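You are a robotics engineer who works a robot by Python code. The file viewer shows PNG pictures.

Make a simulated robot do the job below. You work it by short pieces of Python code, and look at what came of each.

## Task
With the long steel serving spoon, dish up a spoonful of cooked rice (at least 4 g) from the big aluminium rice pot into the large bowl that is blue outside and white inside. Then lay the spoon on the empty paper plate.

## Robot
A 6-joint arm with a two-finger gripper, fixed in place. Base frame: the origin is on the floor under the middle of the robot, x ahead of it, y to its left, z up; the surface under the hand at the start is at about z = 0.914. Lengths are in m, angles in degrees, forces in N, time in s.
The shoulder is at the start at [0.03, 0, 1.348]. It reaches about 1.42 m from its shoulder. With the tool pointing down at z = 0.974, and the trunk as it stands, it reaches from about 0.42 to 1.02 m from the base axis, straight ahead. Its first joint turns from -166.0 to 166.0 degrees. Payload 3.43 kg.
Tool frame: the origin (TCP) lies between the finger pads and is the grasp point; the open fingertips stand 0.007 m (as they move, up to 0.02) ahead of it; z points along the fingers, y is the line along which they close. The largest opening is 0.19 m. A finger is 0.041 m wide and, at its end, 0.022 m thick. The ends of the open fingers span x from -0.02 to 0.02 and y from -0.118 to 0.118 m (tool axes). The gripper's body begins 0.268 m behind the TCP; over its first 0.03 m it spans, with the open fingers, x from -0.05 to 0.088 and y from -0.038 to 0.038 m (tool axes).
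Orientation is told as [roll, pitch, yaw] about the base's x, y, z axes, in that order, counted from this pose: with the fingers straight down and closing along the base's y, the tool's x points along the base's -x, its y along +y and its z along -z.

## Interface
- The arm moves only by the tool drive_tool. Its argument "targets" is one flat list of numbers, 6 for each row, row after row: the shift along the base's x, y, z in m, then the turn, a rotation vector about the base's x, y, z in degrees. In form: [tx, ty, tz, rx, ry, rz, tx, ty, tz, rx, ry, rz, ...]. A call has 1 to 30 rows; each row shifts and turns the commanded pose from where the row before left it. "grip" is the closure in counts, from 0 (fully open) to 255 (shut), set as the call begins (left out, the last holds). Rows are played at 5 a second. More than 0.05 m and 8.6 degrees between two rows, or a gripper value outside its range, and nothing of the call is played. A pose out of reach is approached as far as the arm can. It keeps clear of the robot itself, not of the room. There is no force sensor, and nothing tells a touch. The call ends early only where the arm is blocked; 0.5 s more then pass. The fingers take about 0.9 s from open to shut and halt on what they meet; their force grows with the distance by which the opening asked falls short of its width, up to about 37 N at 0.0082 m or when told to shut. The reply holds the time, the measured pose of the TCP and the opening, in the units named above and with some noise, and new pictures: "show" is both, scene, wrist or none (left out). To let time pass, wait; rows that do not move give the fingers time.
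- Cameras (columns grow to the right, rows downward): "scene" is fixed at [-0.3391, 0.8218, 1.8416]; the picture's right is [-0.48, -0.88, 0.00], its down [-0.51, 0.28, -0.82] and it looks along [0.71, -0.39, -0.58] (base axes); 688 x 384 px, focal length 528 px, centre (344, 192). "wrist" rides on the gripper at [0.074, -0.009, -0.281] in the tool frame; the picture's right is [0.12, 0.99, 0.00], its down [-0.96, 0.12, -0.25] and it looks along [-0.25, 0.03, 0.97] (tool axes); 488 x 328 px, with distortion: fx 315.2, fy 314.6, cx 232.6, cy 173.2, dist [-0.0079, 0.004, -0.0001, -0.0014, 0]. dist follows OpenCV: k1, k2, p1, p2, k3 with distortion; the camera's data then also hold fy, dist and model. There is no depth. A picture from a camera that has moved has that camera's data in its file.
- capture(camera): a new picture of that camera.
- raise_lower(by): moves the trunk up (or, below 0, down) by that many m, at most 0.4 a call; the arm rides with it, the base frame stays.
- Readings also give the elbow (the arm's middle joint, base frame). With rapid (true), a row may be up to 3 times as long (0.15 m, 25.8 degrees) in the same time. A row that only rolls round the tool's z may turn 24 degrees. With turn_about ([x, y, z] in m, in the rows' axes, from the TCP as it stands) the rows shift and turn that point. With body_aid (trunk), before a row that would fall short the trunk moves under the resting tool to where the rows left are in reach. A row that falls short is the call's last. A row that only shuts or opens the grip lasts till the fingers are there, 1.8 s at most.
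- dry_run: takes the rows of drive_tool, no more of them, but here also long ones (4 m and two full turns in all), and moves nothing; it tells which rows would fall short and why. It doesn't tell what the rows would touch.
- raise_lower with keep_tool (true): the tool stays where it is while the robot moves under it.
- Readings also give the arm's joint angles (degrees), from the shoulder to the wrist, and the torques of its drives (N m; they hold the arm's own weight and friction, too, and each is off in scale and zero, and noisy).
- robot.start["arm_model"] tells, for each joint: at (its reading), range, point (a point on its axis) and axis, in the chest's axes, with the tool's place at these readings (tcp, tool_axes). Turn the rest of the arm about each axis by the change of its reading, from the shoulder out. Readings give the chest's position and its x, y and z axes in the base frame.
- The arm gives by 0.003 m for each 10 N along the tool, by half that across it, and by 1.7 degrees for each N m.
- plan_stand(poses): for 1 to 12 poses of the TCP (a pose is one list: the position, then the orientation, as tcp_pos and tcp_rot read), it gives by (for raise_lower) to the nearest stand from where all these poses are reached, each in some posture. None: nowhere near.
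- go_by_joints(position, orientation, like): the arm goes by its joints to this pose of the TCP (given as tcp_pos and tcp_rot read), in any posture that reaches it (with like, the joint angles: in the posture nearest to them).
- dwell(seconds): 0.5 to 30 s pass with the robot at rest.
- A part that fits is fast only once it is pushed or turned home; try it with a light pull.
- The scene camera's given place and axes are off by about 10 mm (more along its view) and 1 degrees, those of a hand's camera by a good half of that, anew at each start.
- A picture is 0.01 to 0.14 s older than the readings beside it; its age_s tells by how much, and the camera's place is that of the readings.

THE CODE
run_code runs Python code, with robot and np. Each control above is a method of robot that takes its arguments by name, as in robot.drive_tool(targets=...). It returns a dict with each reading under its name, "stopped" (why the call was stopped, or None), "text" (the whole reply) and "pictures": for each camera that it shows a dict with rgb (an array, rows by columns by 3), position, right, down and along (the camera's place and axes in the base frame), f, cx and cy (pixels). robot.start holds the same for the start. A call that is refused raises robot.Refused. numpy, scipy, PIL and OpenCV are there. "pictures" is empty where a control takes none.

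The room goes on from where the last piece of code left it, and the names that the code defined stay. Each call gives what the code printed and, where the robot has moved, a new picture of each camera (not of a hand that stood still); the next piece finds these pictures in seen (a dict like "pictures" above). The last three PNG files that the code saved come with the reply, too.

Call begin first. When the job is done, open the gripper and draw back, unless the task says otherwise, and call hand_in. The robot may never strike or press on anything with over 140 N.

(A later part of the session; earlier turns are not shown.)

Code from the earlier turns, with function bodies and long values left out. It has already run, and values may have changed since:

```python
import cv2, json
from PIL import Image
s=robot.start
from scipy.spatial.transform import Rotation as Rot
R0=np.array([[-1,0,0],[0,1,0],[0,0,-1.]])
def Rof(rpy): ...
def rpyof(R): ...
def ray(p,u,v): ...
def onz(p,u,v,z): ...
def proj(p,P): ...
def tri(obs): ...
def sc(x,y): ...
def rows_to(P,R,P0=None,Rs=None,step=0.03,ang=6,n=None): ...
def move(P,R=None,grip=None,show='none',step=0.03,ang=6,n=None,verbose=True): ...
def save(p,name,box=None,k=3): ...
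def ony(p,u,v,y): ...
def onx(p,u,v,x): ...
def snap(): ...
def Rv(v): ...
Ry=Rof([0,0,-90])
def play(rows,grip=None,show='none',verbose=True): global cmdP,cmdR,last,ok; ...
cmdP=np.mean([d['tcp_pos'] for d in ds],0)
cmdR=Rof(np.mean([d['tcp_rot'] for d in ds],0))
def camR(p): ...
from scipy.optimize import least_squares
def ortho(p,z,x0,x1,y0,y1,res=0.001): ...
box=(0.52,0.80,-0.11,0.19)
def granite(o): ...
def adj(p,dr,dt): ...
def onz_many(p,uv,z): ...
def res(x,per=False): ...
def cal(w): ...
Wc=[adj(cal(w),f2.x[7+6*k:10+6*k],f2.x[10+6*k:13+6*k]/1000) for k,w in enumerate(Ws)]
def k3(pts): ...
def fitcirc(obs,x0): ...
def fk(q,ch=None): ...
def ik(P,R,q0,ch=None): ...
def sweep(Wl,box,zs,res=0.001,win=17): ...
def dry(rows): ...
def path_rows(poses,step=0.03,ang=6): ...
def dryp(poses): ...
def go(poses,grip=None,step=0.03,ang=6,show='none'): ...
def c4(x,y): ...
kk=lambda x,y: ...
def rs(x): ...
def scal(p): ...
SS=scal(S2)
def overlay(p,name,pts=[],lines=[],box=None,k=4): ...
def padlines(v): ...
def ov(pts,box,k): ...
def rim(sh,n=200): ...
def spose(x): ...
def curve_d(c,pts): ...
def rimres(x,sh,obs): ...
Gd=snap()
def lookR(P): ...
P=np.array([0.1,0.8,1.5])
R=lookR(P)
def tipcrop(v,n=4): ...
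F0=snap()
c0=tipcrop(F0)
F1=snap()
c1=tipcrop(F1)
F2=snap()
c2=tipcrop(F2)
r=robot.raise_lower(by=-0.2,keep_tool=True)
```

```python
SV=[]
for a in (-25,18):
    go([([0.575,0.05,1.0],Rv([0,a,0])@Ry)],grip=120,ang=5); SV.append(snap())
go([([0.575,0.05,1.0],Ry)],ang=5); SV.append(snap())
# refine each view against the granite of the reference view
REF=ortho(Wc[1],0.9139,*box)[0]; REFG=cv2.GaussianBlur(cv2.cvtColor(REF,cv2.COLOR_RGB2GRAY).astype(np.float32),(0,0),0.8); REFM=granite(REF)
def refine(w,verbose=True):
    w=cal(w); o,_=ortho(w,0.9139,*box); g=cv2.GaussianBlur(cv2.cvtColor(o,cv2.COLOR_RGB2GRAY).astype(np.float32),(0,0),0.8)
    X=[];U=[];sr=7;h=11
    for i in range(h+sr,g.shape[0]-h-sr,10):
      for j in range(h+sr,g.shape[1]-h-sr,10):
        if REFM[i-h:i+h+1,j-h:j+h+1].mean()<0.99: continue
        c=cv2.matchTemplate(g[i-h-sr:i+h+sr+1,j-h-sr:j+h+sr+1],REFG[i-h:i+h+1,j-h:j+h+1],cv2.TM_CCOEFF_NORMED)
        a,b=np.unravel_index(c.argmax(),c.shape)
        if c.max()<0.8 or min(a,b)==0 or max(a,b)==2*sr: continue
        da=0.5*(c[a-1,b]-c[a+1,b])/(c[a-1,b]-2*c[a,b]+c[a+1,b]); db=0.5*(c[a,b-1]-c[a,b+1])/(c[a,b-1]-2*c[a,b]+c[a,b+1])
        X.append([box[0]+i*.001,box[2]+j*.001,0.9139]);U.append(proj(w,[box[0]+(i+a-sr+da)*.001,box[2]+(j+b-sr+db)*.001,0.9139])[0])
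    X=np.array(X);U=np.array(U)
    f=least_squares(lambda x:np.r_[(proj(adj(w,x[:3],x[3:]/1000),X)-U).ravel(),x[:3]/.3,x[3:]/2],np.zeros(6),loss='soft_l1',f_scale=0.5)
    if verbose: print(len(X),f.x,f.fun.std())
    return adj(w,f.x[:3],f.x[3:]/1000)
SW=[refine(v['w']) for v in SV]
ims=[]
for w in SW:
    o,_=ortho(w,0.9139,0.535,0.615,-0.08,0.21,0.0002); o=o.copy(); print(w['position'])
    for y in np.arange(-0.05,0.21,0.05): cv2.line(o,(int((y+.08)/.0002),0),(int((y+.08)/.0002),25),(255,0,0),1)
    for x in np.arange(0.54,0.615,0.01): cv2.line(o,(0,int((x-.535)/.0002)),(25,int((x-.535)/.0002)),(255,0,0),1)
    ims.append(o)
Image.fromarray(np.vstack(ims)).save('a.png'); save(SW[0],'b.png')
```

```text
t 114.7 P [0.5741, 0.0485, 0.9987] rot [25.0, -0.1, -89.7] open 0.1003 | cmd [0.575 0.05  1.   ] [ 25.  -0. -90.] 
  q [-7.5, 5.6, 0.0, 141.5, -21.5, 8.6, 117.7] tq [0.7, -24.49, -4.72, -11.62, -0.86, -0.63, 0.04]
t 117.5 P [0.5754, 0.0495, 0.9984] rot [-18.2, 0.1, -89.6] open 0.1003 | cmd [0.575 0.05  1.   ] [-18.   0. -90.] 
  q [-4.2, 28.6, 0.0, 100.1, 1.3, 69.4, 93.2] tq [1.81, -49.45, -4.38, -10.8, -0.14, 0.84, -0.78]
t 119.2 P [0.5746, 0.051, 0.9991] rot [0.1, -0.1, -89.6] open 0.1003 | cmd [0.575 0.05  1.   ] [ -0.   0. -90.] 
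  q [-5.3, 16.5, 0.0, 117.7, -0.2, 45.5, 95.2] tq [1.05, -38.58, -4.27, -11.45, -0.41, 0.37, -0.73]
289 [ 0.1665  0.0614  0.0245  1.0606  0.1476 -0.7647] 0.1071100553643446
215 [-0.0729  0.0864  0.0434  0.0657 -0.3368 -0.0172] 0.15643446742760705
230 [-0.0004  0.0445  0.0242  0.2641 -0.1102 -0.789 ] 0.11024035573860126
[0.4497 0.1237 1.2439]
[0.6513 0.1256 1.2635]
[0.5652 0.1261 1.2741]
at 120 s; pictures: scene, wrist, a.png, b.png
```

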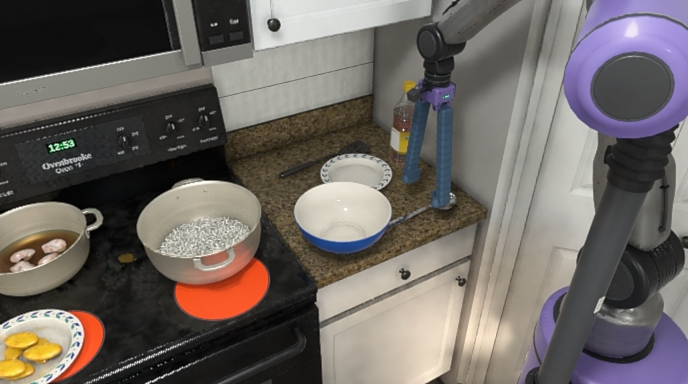

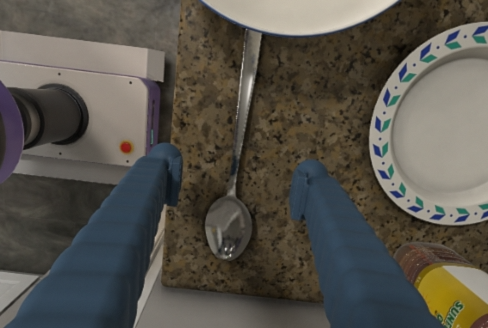

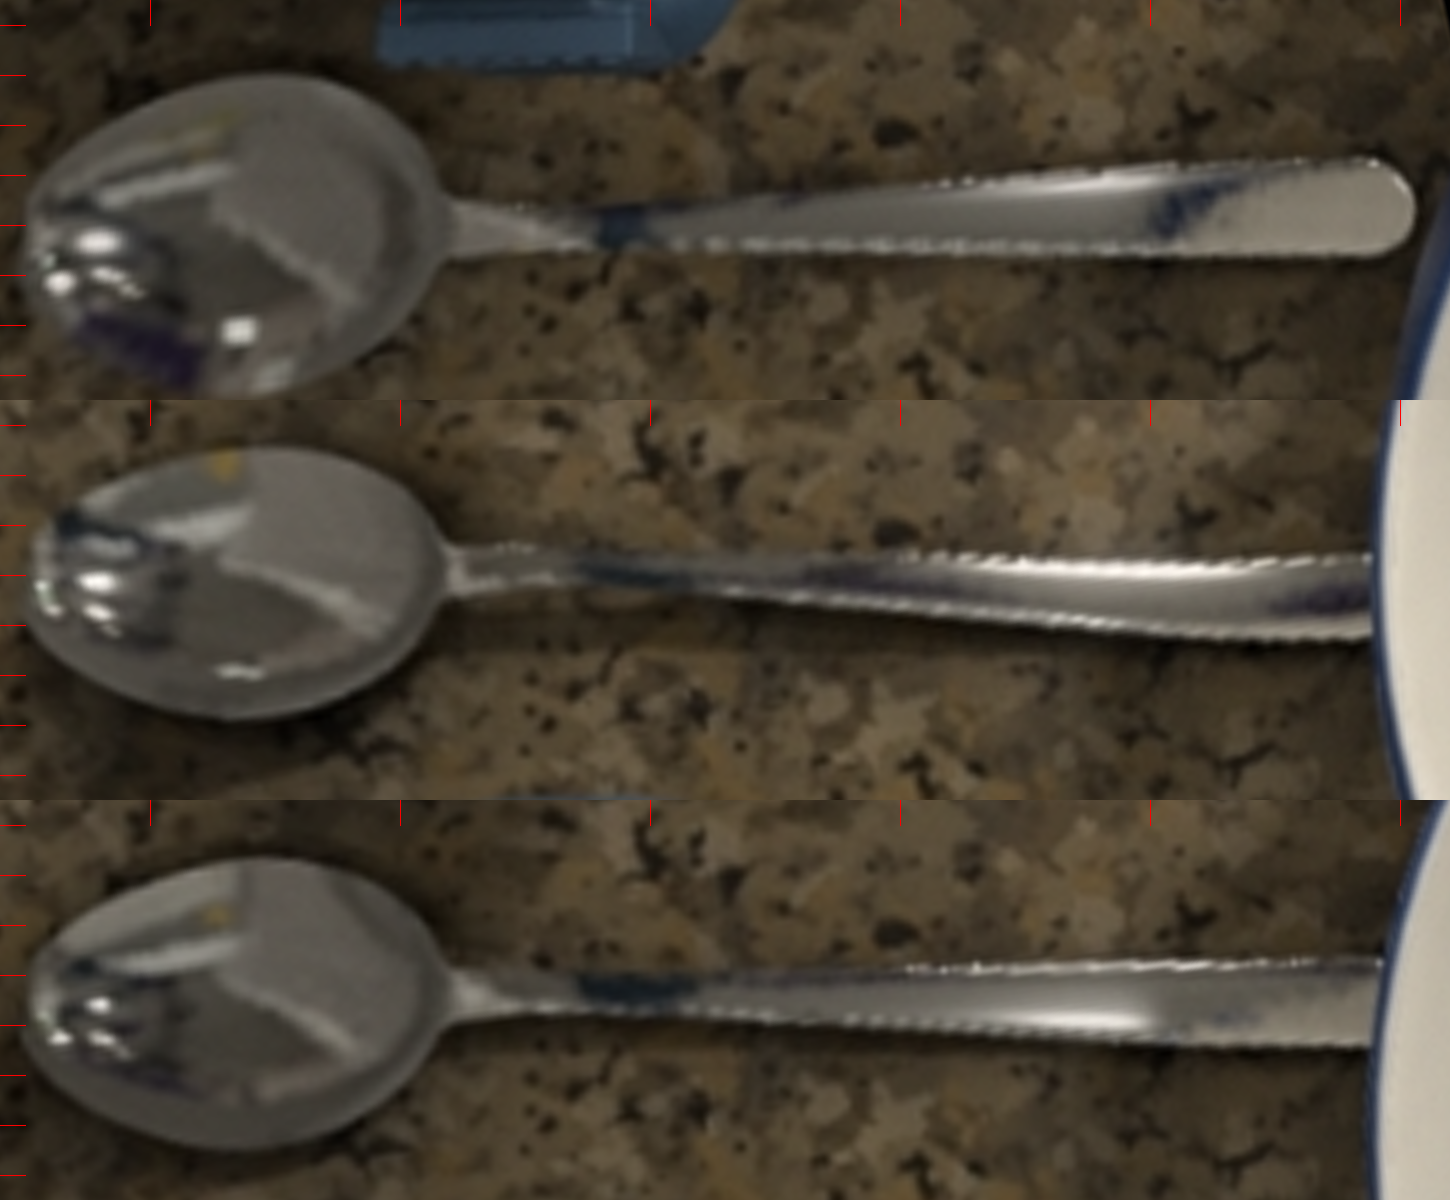

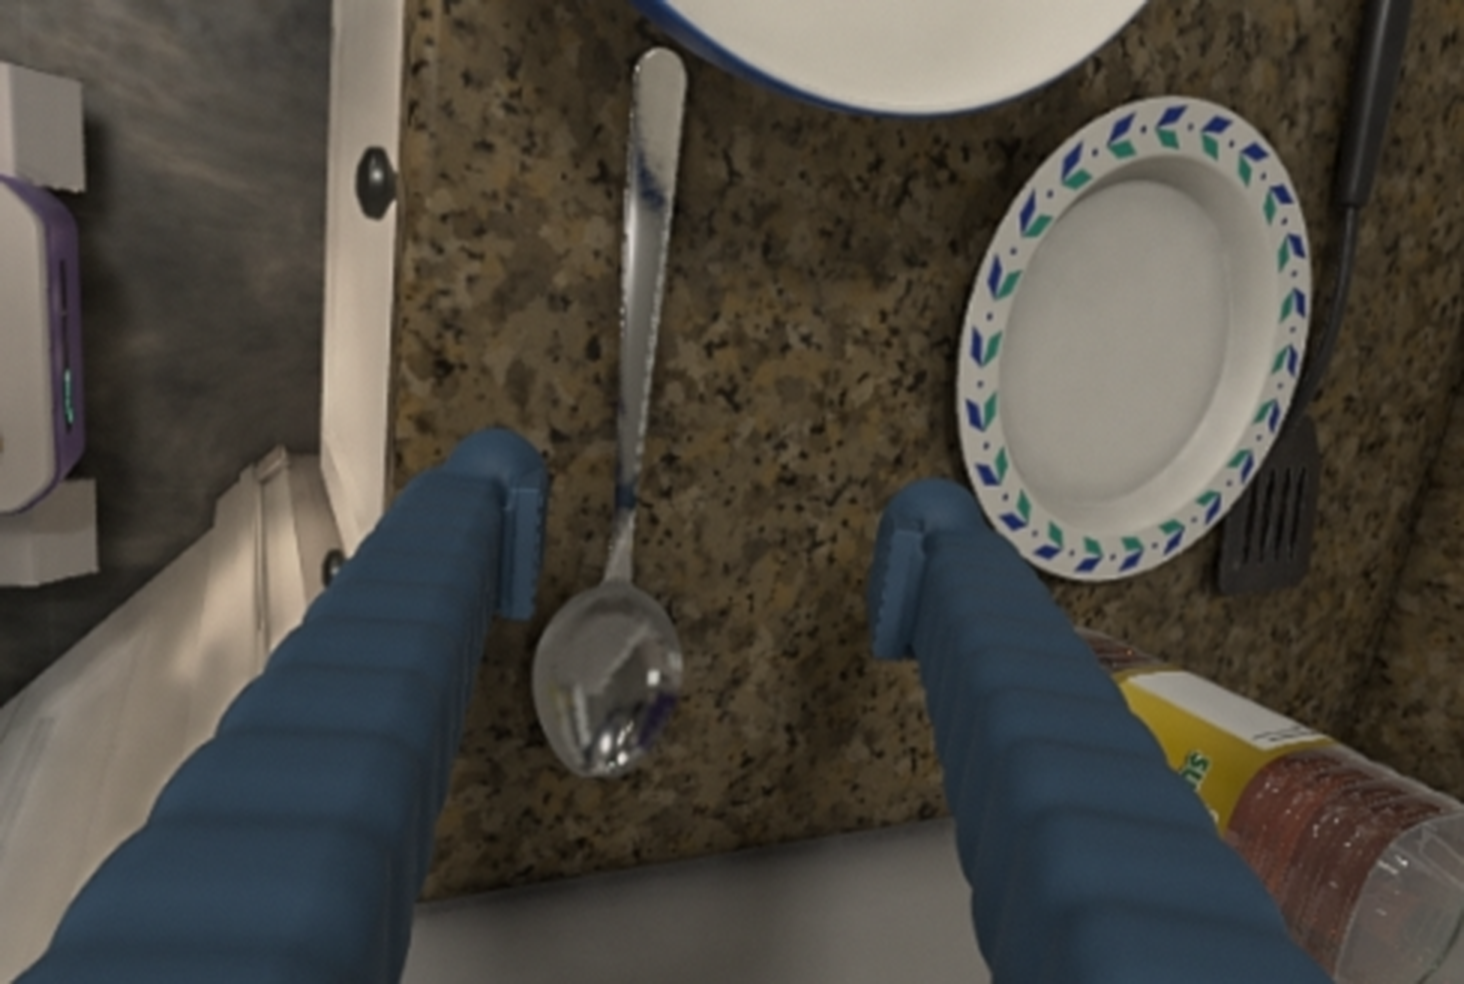

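```python
go([([0.606,0.10,0.97],Ry),([0.606,0.133,0.952],Ry)],grip=215,step=0.015)
L=[]
for z in (0.945,0.942,0.940,0.9385):
    play(rows_to([0.606,0.133,z],Ry,step=0.002),verbose=False); v=snap(); L.append(v); print(z,v['P'],v['op'])
a=np.hstack([v['w']['rgb'][120:328,150:280] for v in L]); save(a,'a.png',k=3)
a=np.hstack([v['s']['rgb'][180:245,385:465] for v in L]); save(a,'b.png',k=5)
```

```text
t 121.7 P [0.606, 0.1332, 0.9499] rot [-0.1, -0.4, -89.6] open 0.03 | cmd [0.606 0.133 0.952] [  0.   0. -90.] 
  q [-13.1, 23.5, 0.0, 114.2, -0.5, 42.4, 103.2] tq [1.02, -43.55, -5.05, -11.71, -0.22, -0.04, -0.58]
0.945 [0.608  0.1318 0.9425] 0.03
0.942 [0.6058 0.1313 0.9397] 0.03
0.94 [0.6068 0.1327 0.9385] 0.03
0.9385 [0.6068 0.1328 0.9382] 0.03
at 127 s; pictures: scene, wrist, a.png, b.png
```

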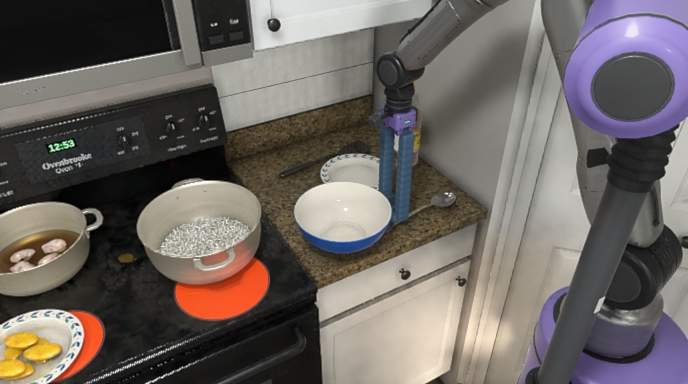

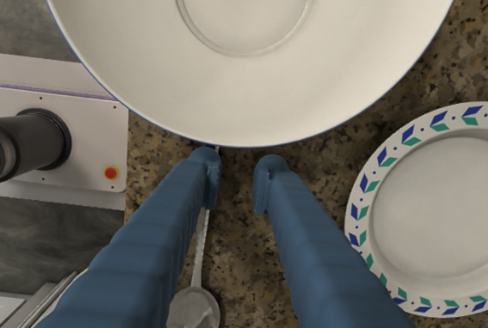

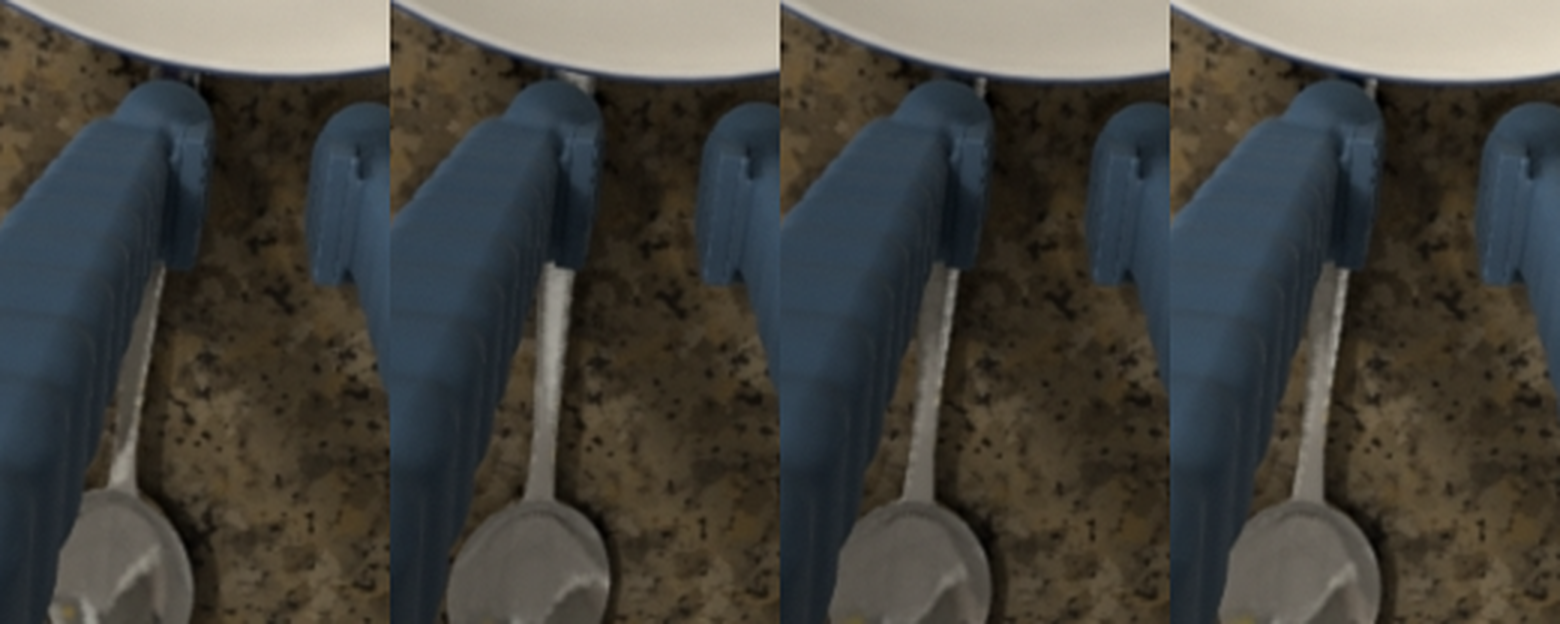

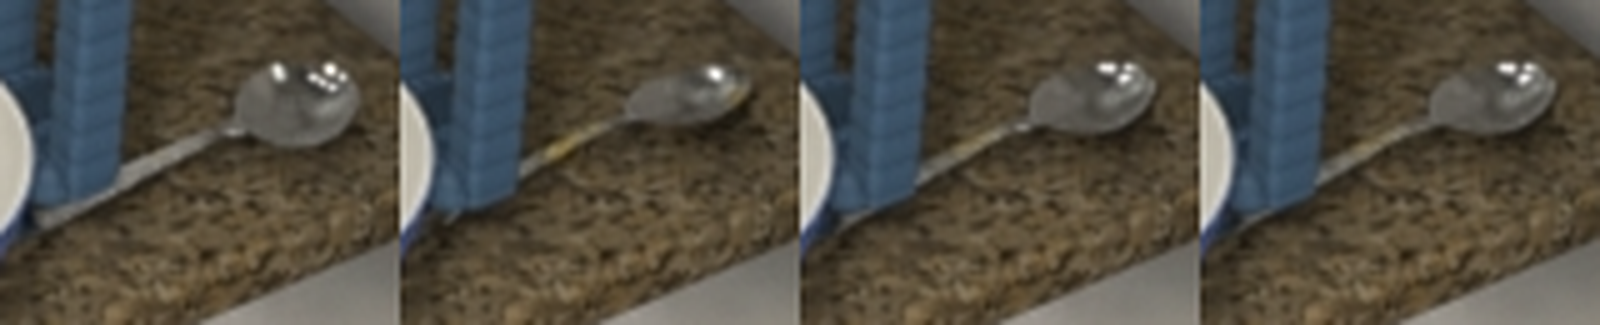

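```python
go([([0.606,0.133,0.946],Ry)],step=0.002)
go([([0.606,0.11,0.97],Ry),([0.575,0.05,1.0],Ry)],step=0.02)
SV=[]
for a in (-22,18):
    go([([0.575,0.05,1.0],Rv([0,a,0])@Ry)],grip=120,ang=5); SV.append(snap())
go([([0.575,0.05,1.0],Ry)],ang=5); SV.append(snap())
SW=[refine(v['w']) for v in SV]
ims=[]
for w in SW:
    o,_=ortho(w,0.9139,0.540,0.620,-0.08,0.21,0.0002); o=o.copy(); print(w['position'])
    for y in np.arange(-0.05,0.21,0.05): cv2.line(o,(int((y+.08)/.0002),0),(int((y+.08)/.0002),25),(255,0,0),1)
    ims.append(o)
Image.fromarray(np.vstack(ims)).save('a.png')
```

```text
t 127.6 P [0.6073, 0.1327, 0.9445] rot [-0.1, -0.1, -89.8] open 0.03 | cmd [0.606 0.133 0.946] [  0.   0. -90.] 
  q [-13.0, 24.0, 0.0, 114.5, -0.2, 41.6, 102.9] tq [2.44, -42.43, -4.75, -10.65, -0.32, 0.37, -0.67]
t 129.4 P [0.5748, 0.0485, 0.9992] rot [0.0, 0.1, -89.7] open 0.03 | cmd [0.575 0.05  1.   ] [  0.   0. -90.] 
  q [-5.0, 16.6, 0.0, 117.7, 0.1, 45.6, 94.6] tq [1.7, -38.2, -4.55, -12.94, -0.37, 0.25, -0.52]
t 130.8 P [0.5746, 0.0484, 0.9993] rot [22.1, 0.0, -89.9] open 0.1 | cmd [0.575 0.05  1.   ] [ 22.  -0. -90.] 
  q [-7.2, 6.3, 0.0, 138.8, -11.7, 13.2, 107.9] tq [1.37, -25.47, -4.36, -11.53, -0.39, -0.58, -0.82]
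t 133.3 P [0.5749, 0.0491, 0.9984] rot [-18.3, 0.2, -89.7] open 0.1 | cmd [0.575 0.05  1.   ] [-18.   0. -90.] 
  q [-4.1, 28.6, 0.0, 100.4, 1.4, 69.2, 93.1] tq [0.13, -48.18, -3.96, -12.18, -0.49, 1.06, -0.57]
t 135.0 P [0.5769, 0.0494, 0.9975] rot [0.2, -0.2, -89.9] open 0.1 | cmd [0.575 0.05  1.   ] [ -0.   0. -90.] 
  q [-5.3, 16.6, 0.0, 117.7, -0.3, 45.3, 95.3] tq [1.5, -38.37, -4.58, -11.36, -0.3, 0.21, -0.77]
270 [ 0.1281  0.2178  0.0242  0.7544 -0.0374 -1.105 ] 0.15217304039836235
211 [-0.0676  0.0267 -0.     -0.4917 -0.2266  0.6354] 0.1468087639330223
236 [-0.0097  0.0995 -0.0355  1.7188 -0.9822 -0.5037] 0.12737884247418074
[0.4632 0.124  1.2499]
[0.6497 0.1249 1.2623]
[0.5646 0.1256 1.2728]
at 135 s; pictures: scene, wrist, a.png
```

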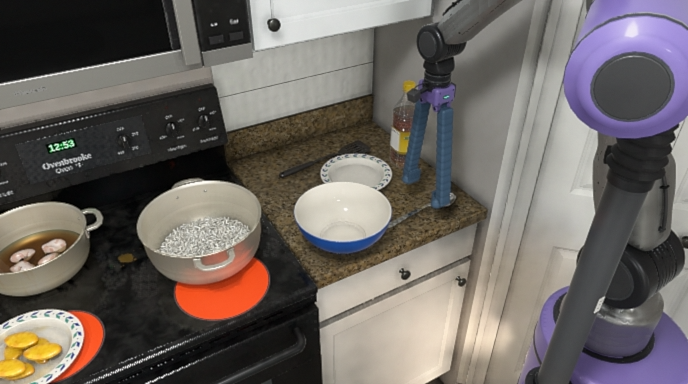

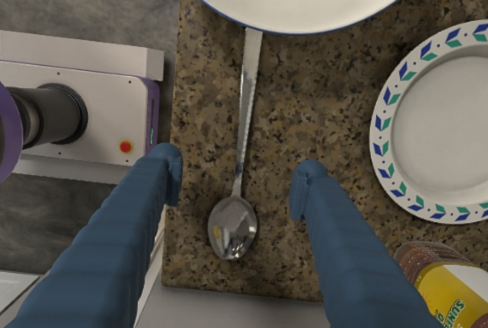

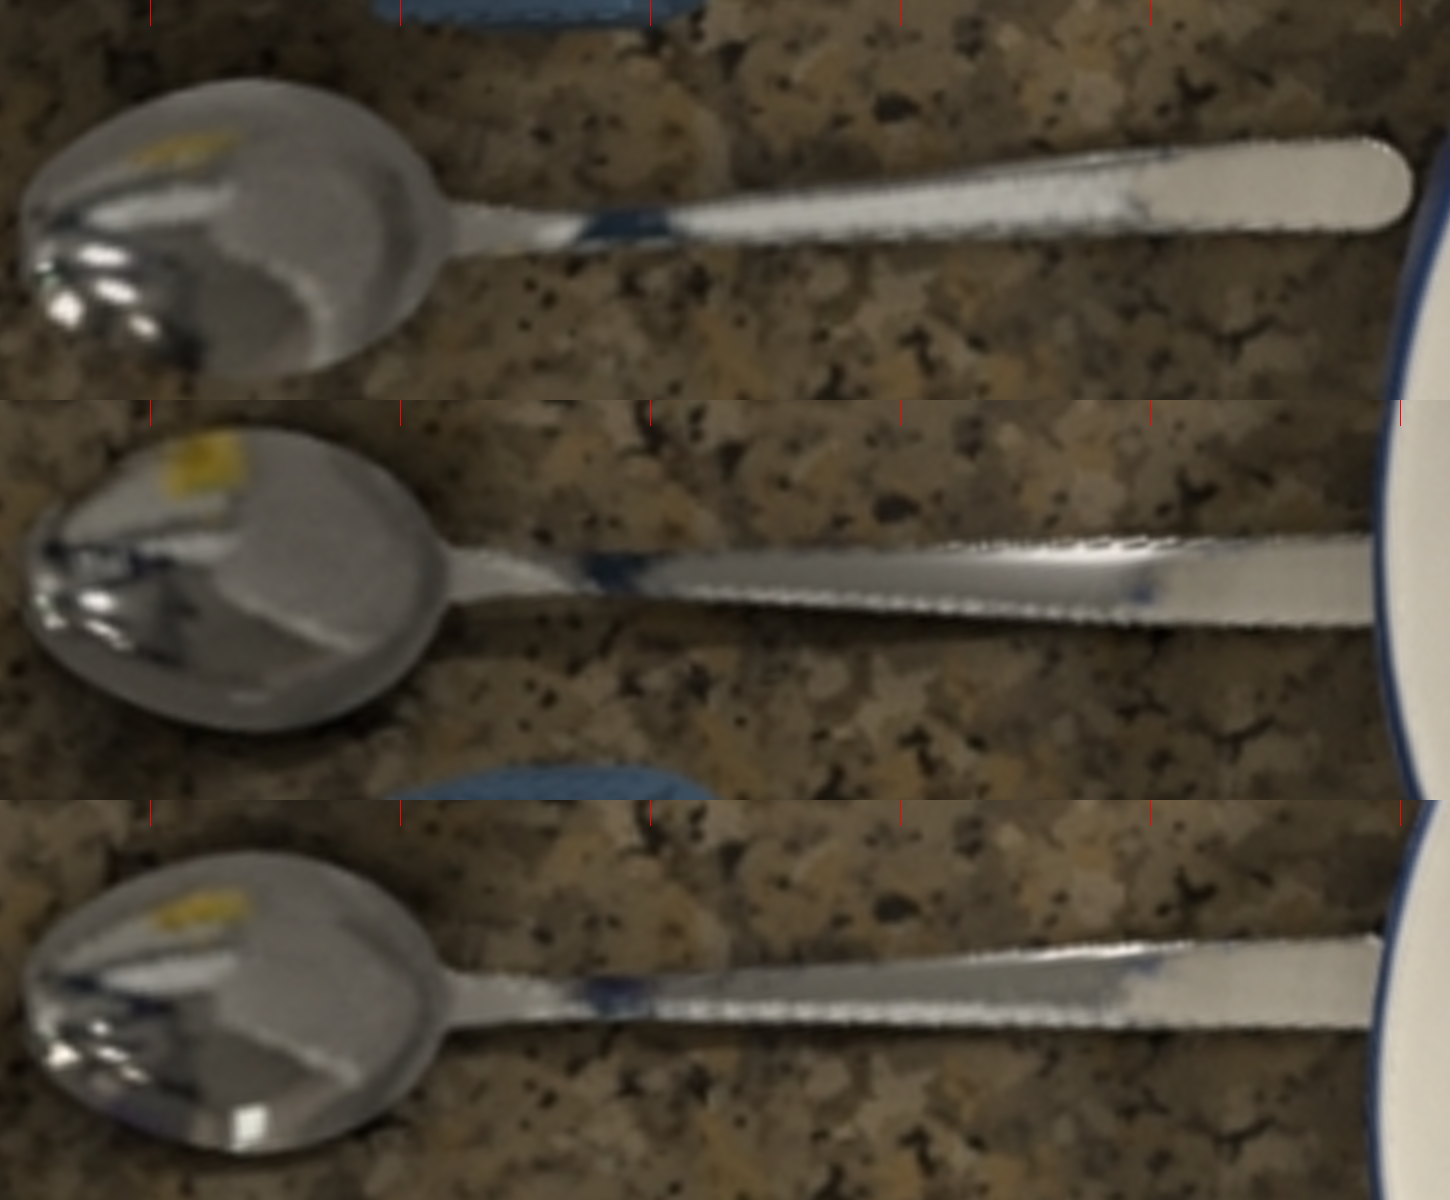

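```python
Rg=Rof([0,0,-89.3])
go([([0.578,0.045,0.96],Rg)],grip=215,step=0.015)
go([([0.578,0.045,0.937],Rg)],step=0.006)
def settle(T,n=2):
    for i in range(n):
        d=robot.dwell(seconds=0.5); e=np.array(T)-d['tcp_pos']
        if np.abs(e).max()<0.0006: break
        play(rows_to(cmdP+e*0.9,cmdR,step=0.003),verbose=False)
    print('settled',robot.dwell(seconds=0.5)['tcp_pos'],cmdP)
settle([0.5786,0.044,0.9322])
N0=snap()
play([[0]*6],grip=238)
play([[0]*6],grip=246); N1=snap()
robot.dwell(seconds=2); N2=snap(); print(N1['op'],N2['op'],N2['P'])
a=np.hstack([v['w']['rgb'][100:300,170:300] for v in (N0,N1,N2)]); save(a,'a.png',k=4)
```

```text
t 136.6 P [0.5787, 0.0427, 0.9582] rot [-0.1, -0.1, -89.4] open 0.0295 | cmd [0.578 0.045 0.96 ] [  0.    0.  -89.3] 
  q [-4.5, 19.8, 0.0, 119.6, -0.2, 40.7, 94.1] tq [0.63, -39.82, -4.65, -12.97, -0.54, 0.08, -0.67]
t 137.6 P [0.5792, 0.0435, 0.9355] rot [-0.1, -0.1, -89.1] open 0.0295 | cmd [0.578 0.045 0.937] [  0.    0.  -89.3] 
  q [-4.7, 21.5, 0.0, 120.6, -0.2, 38.1, 93.8] tq [1.57, -43.34, -3.86, -11.56, -0.42, 0.14, -0.38]
settled [0.5793, 0.0445, 0.9322] [0.5783 0.045  0.9332]
t 141.6 P [0.5783, 0.043, 0.9331] rot [-0.1, -0.1, -89.0] open 0.0128 | cmd [0.5783 0.045  0.9332] [  0.    0.  -89.3] 
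  q [-4.6, 21.7, 0.0, 120.7, -0.2, 37.7, 93.7] tq [-0.11, -41.24, -5.28, -12.77, -0.39, -0.02, -0.73]
t 142.4 P [0.5781, 0.045, 0.9322] rot [0.0, 0.3, -88.8] open 0.0082 | cmd [0.5783 0.045  0.9332] [  0.    0.  -89.3] 
  q [-4.4, 21.7, 0.0, 120.9, 0.5, 37.3, 93.0] tq [0.47, -39.44, -4.46, -11.43, -0.18, 0.19, -0.62]
0.0082 0.0082 [0.5781 0.0448 0.9321]
at 145 s; pictures: scene, wrist, a.png
```

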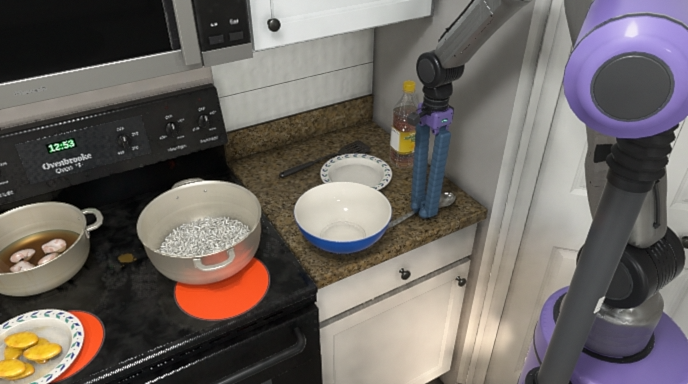

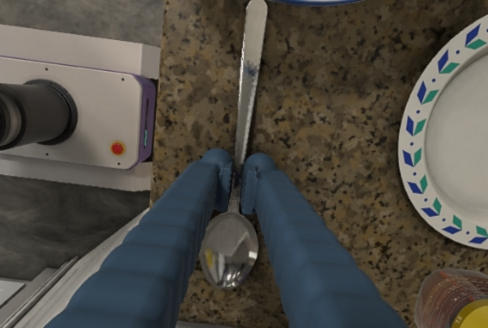

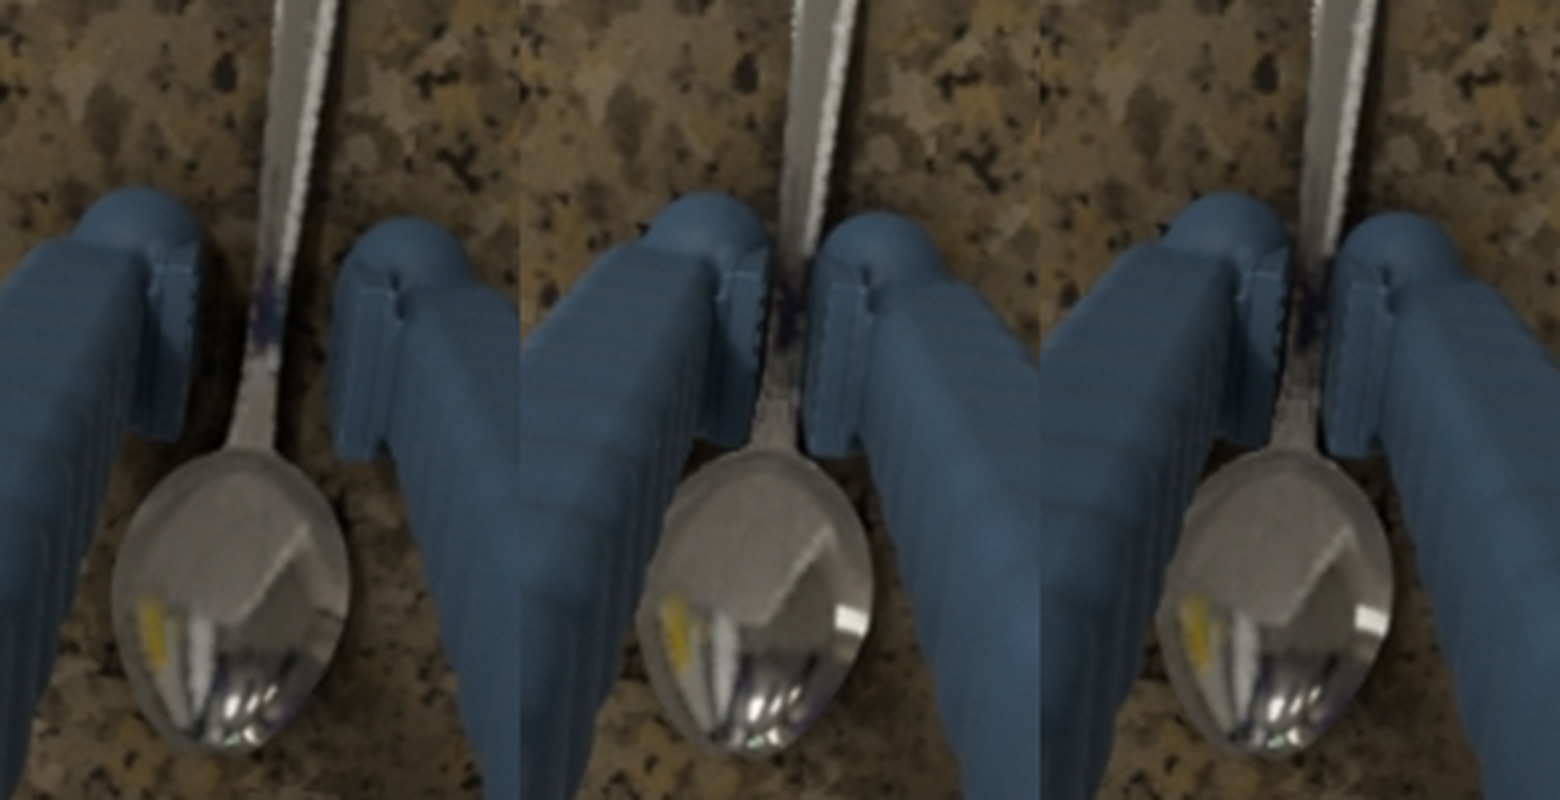

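```python
play([[0]*6],grip=251); N3=snap()
go([(cmdP+[0,0,0.007],cmdR)],step=0.002); N4=snap()
robot.dwell(seconds=3); N5=snap(); print(N3['op'],N4['op'],N5['op'],N5['P'])
a=np.hstack([v['w']['rgb'][0:300,180:290] for v in (N2,N3,N4,N5)]); save(a,'a.png',k=3.5)
a=np.hstack([v['s']['rgb'][180:245,385:465] for v in (N2,N3,N4,N5)]); save(a,'b.png',k=5)
```

```text
t 145.8 P [0.5781, 0.0448, 0.9321] rot [0.0, 0.3, -88.9] open 0.0082 | cmd [0.5783 0.045  0.9332] [  0.    0.  -89.3] 
  q [-4.4, 21.7, 0.0, 120.9, 0.5, 37.3, 93.0] tq [1.77, -41.87, -5.99, -11.49, -0.5, 0.15, -0.55]
t 147.5 P [0.5782, 0.0445, 0.9394] rot [0.0, 0.3, -88.8] open 0.0082 | cmd [0.5783 0.045  0.9402] [  0.    0.  -89.3] 
  q [-4.3, 21.1, 0.0, 120.6, 0.5, 38.2, 92.9] tq [1.56, -41.32, -5.04, -11.62, -0.28, 0.25, -0.56]
0.0082 0.0082 0.0082 [0.5783 0.0445 0.9392]
at 152 s; pictures: scene, wrist, a.png, b.png
```

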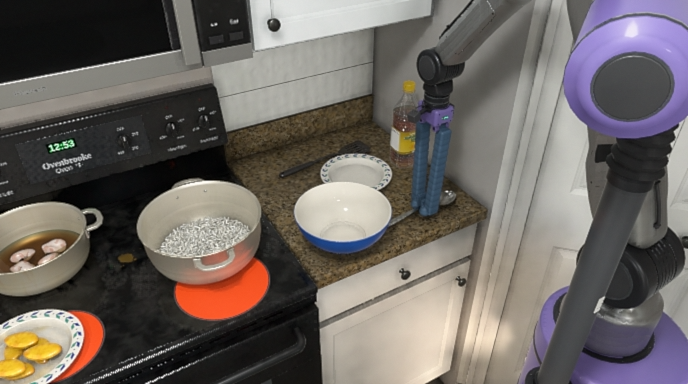

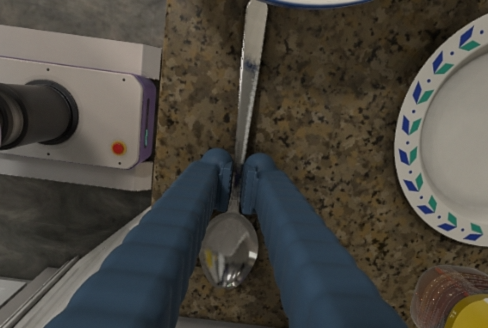

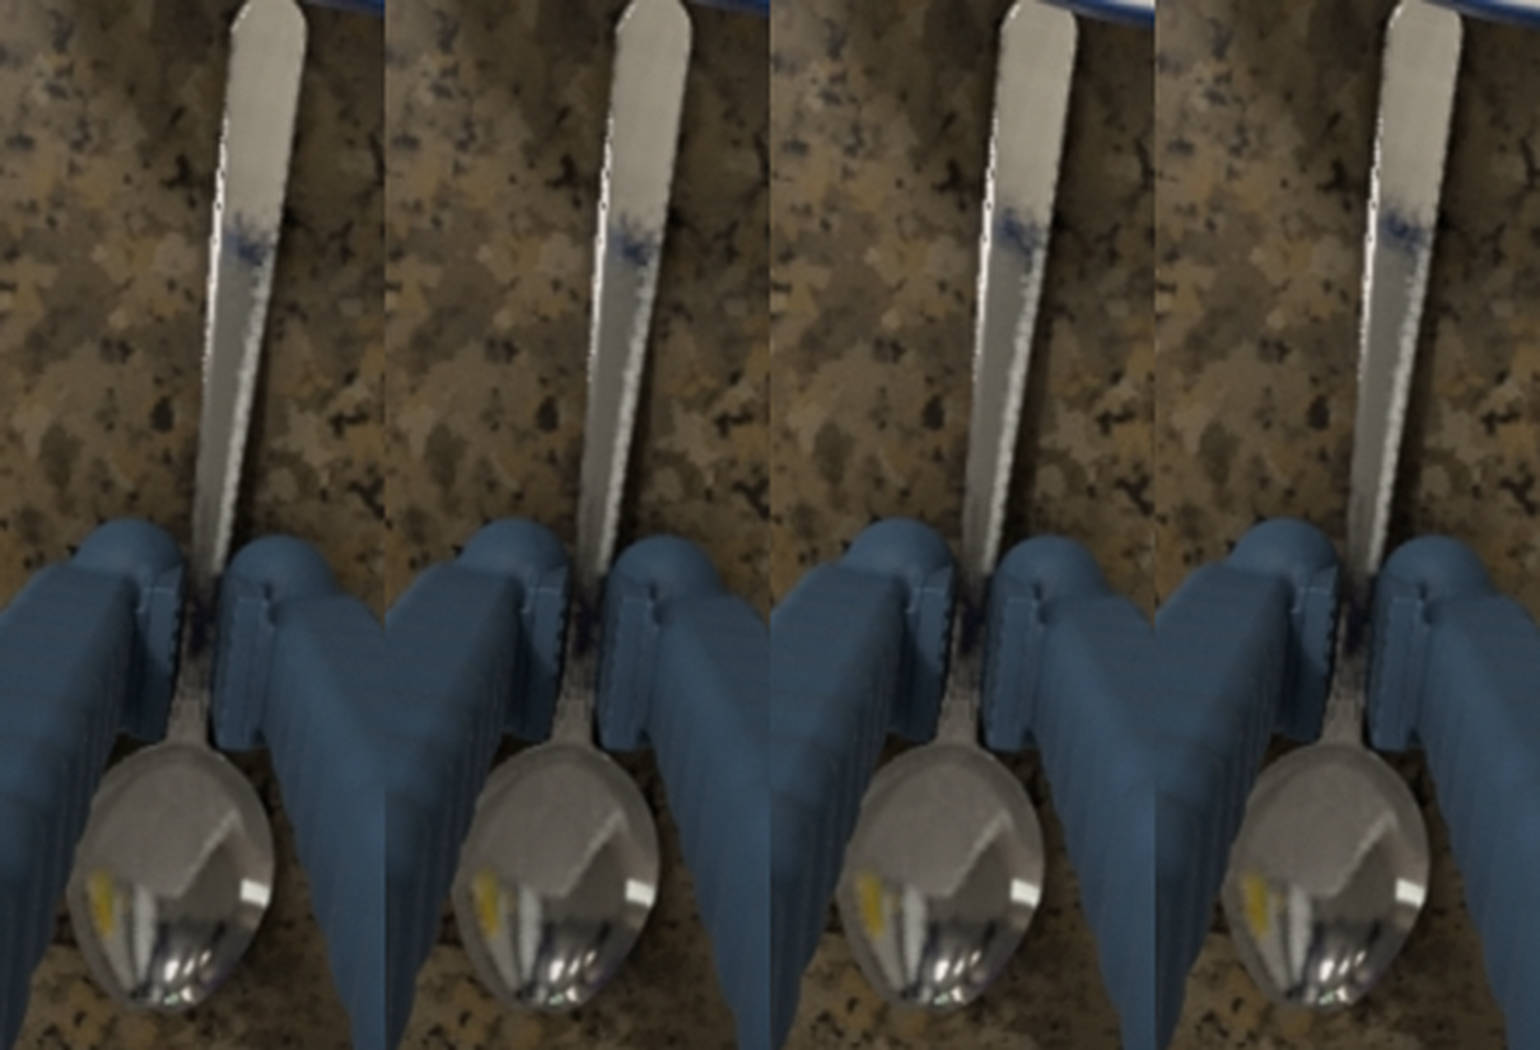

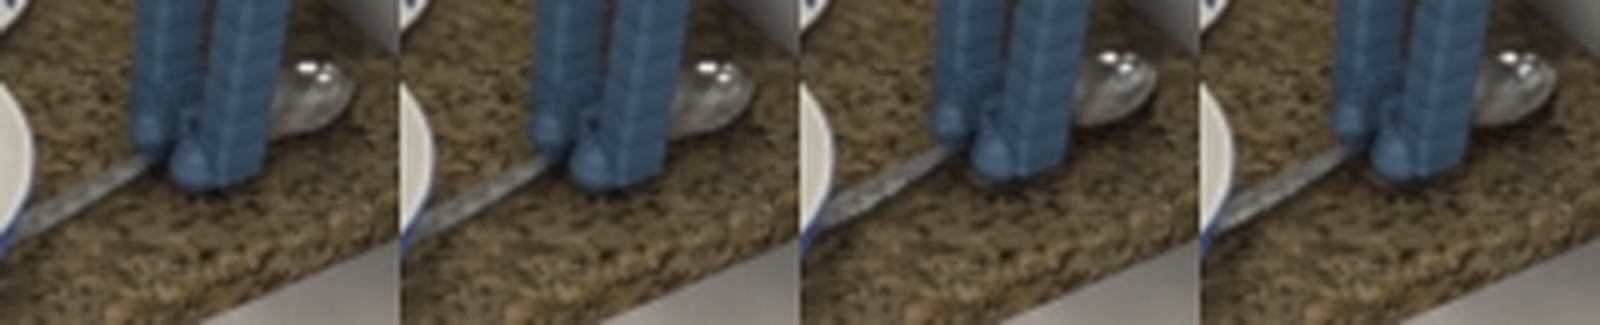

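```python
play([[0]*6],grip=255); robot.dwell(seconds=2); T0=snap()
go([([0.585,0.03,0.945],Rof([0,0,-80])),([0.60,0.02,0.955],Rof([0,0,-55]))],step=0.01,ang=5); T1=snap()
print(T0['op'],T1['op'])
# spoon in tool frame (from the poses before the lift)
Rn=Rof([0,0,-89.1]); Pn=np.array([0.5786,0.0445,0.9321])
TIP=Rn.T@(np.array([0.5805,-0.0668,0.9300])-Pn); END=Rn.T@(np.array([0.5764,0.202,0.9155])-Pn); print(TIP,END)
a=np.hstack([v['w']['rgb'][0:300,180:290] for v in (N5,T0,T1)]); save(a,'a.png',k=3.5)
```

```text
t 151.9 P [0.5783, 0.0445, 0.9392] rot [0.0, 0.3, -88.8] open 0.0082 | cmd [0.5783 0.045  0.9402] [  0.    0.  -89.3] 
  q [-4.3, 21.1, 0.0, 120.6, 0.5, 38.2, 92.9] tq [1.62, -41.25, -4.04, -12.41, -0.35, 0.23, -0.73]
t 156.3 P [0.5995, 0.0189, 0.9547] rot [-0.1, 0.0, -54.9] open 0.0082 | cmd [0.6   0.02  0.955] [  0.   0. -55.] 
  q [-1.8, 21.6, 0.0, 116.9, 0.0, 41.5, 56.8] tq [1.01, -40.76, -3.24, -12.33, -0.31, 0.14, -0.59]
0.0082 0.0082
[-0.1113  0.0002  0.0021] [0.1575 0.0003 0.0166]
at 157 s; pictures: scene, wrist, a.png
```

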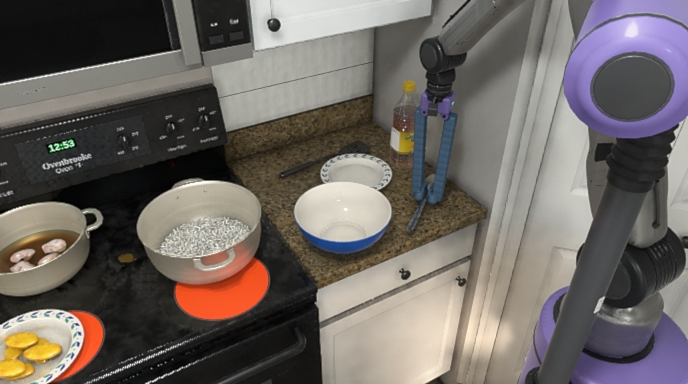

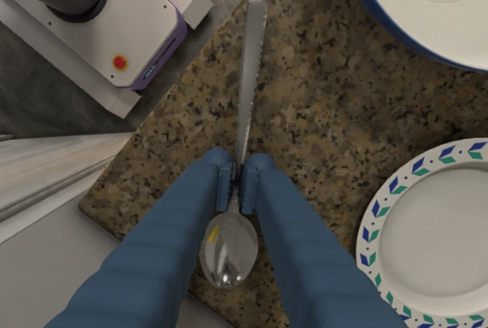

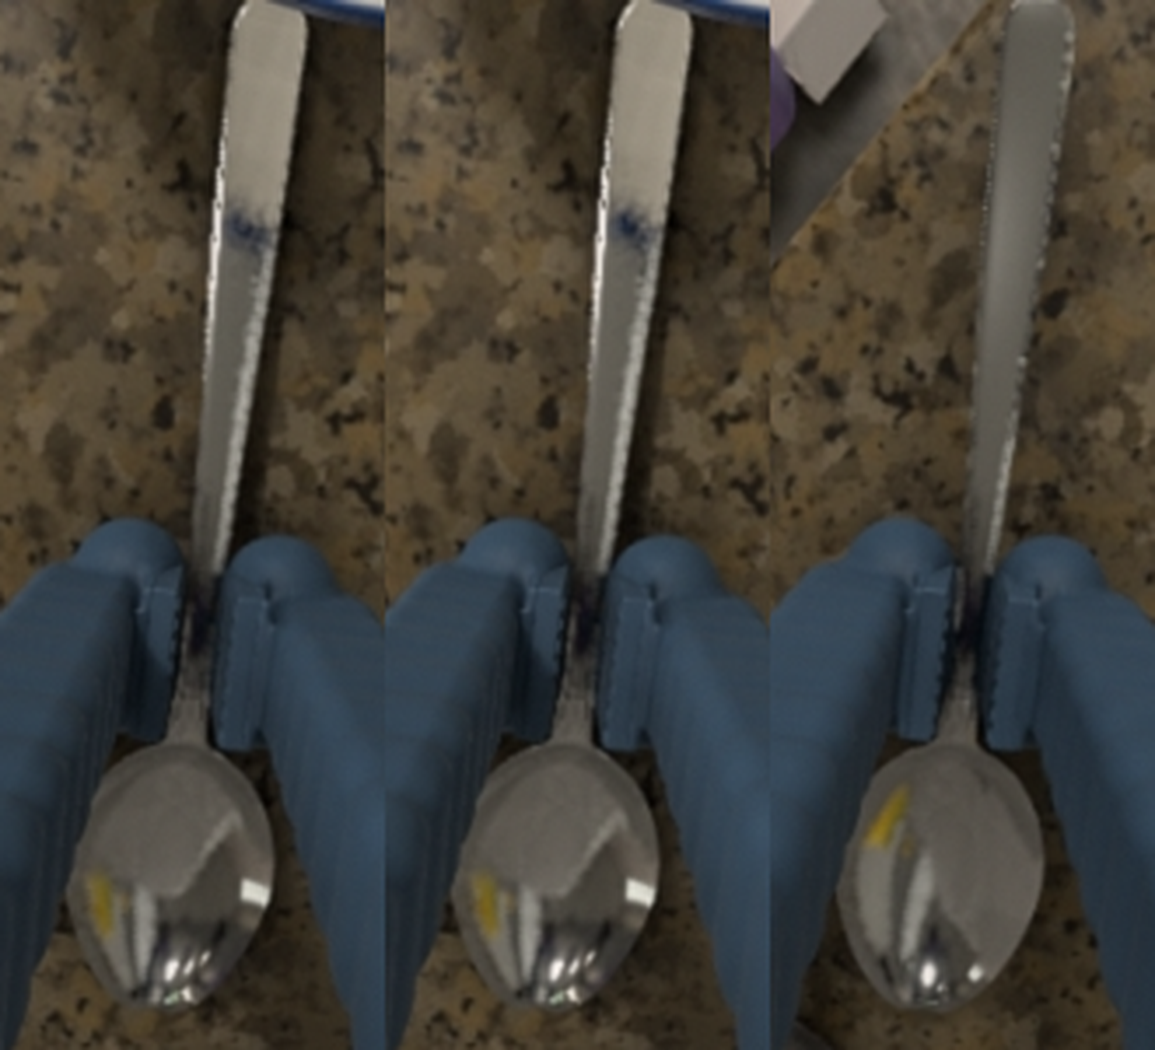

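```python
def Rs(psi,th,roll=0): # spoon heading, tip-down pitch, roll about the spoon's long axis
    return Rot.from_euler('ZYX',[psi,th,roll],degrees=True).as_matrix()@R0
# underside of the spoon's bowl, tool frame
tt=np.linspace(0,np.pi,40); UNDER=np.c_[-0.0708-0.0405*np.cos(tt),0*tt,0.0015+0.0165*np.sin(tt)**1.6]
R=Rs(-55,12); low=(UNDER@R.T)[:,2].min(); print(low, R@TIP, R@END)
go([([0.60,0.06,0.962],Rs(-55,0)),([0.60,0.06,0.9139-low+0.008],R)],step=0.01,ang=3)
TT=[snap()]
for dz in (0.004,0.002,0.0,-0.0015):
    play(rows_to([0.60,0.06,0.9139-low+dz],R,step=0.002),verbose=False); v=snap(); TT.append(v); print(cmdP[2].round(4),v['P'],rpyof(v['R']),v['op'])
a=np.hstack([v['w']['rgb'][0:300,190:280] for v in TT]); save(a,'a.png',k=3.4)
```

```text
-0.03366765052193164 [ 0.0623 -0.0887 -0.0252] [-0.0901  0.1292  0.0165]
t 159.0 P [0.6005, 0.0595, 0.954] rot [0.2, 12.1, -54.6] open 0.0082 | cmd [0.6    0.06   0.9556] [  0.  12. -55.] 
  q [1.2, 26.0, 0.0, 110.4, 12.6, 51.4, 44.9] tq [2.06, -45.87, -2.58, -12.62, -0.33, 0.79, -0.82]
0.9516 [0.5997 0.0589 0.9505] [  0.2  12.  -54.6] 0.0082
0.9496 [0.6002 0.0585 0.9483] [  0.2  12.  -54.6] 0.0082
0.9476 [0.6008 0.0586 0.9458] [  0.2  11.9 -54.7] 0.0082
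0.9461 [0.6019 0.059  0.9449] [  0.2  12.  -54.7] 0.0082
at 164 s; pictures: scene, wrist, a.png
```

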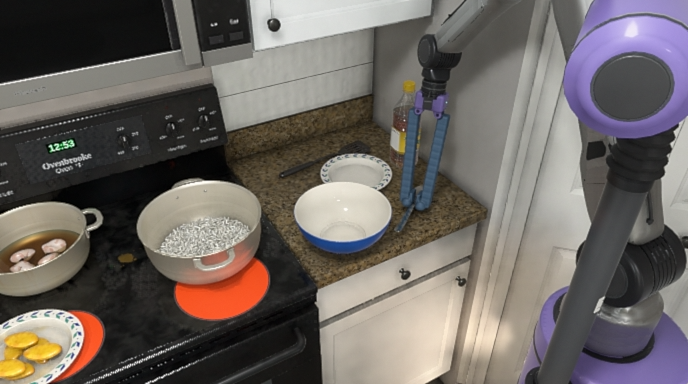

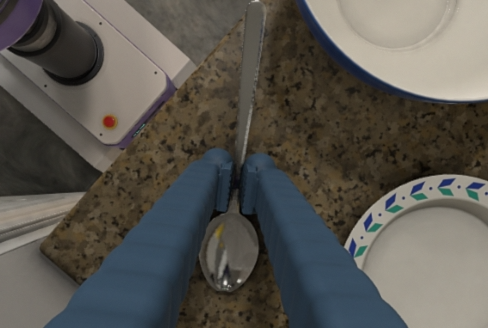

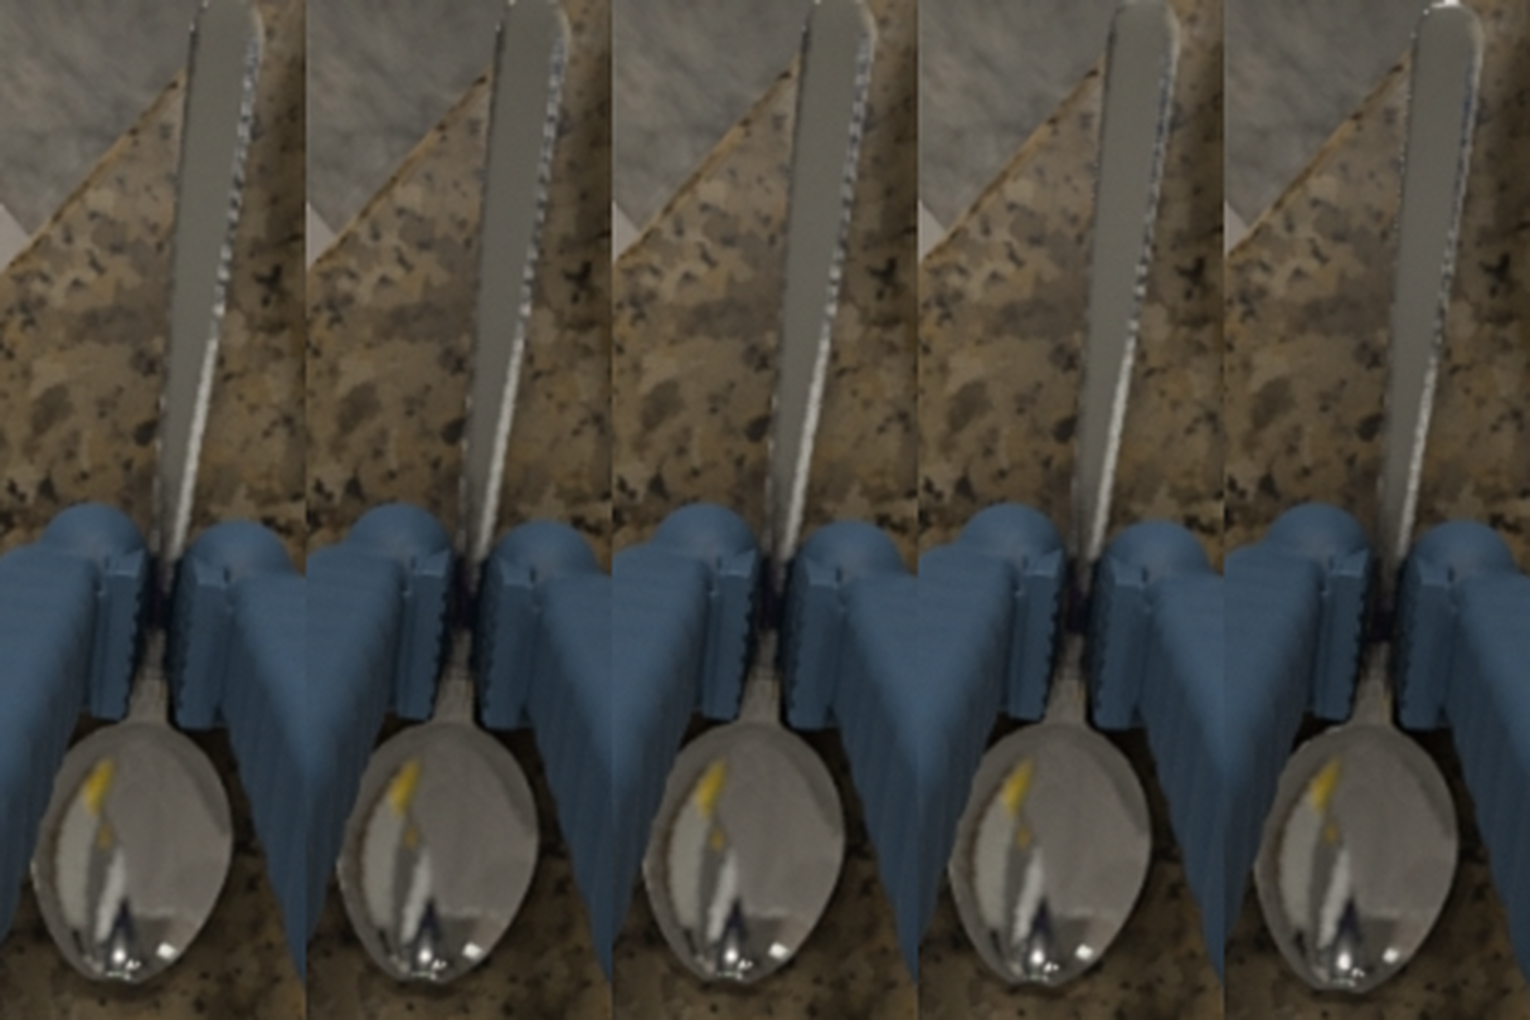

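```python
go([([0.60,0.06,0.956],R)],step=0.003); v=snap(); print(v['op'])
a=np.hstack([x['w']['rgb'][200:300,190:280] for x in (TT[0],TT[-1],v)]); b=np.hstack([x['w']['rgb'][0:40,210:300] for x in (TT[0],TT[-1],v)]); save(np.vstack([b,a]),'a.png',k=5.5)
```

```text
t 165.0 P [0.6002, 0.0595, 0.9543] rot [0.2, 12.0, -54.7] open 0.0082 | cmd [0.6   0.06  0.956] [  0.  12. -55.] 
  q [1.1, 25.9, 0.0, 110.6, 12.5, 51.2, 45.0] tq [1.36, -46.67, -3.3, -12.48, -0.04, 0.62, -0.68]
0.0082
at 165 s; pictures: scene, wrist, a.png
```

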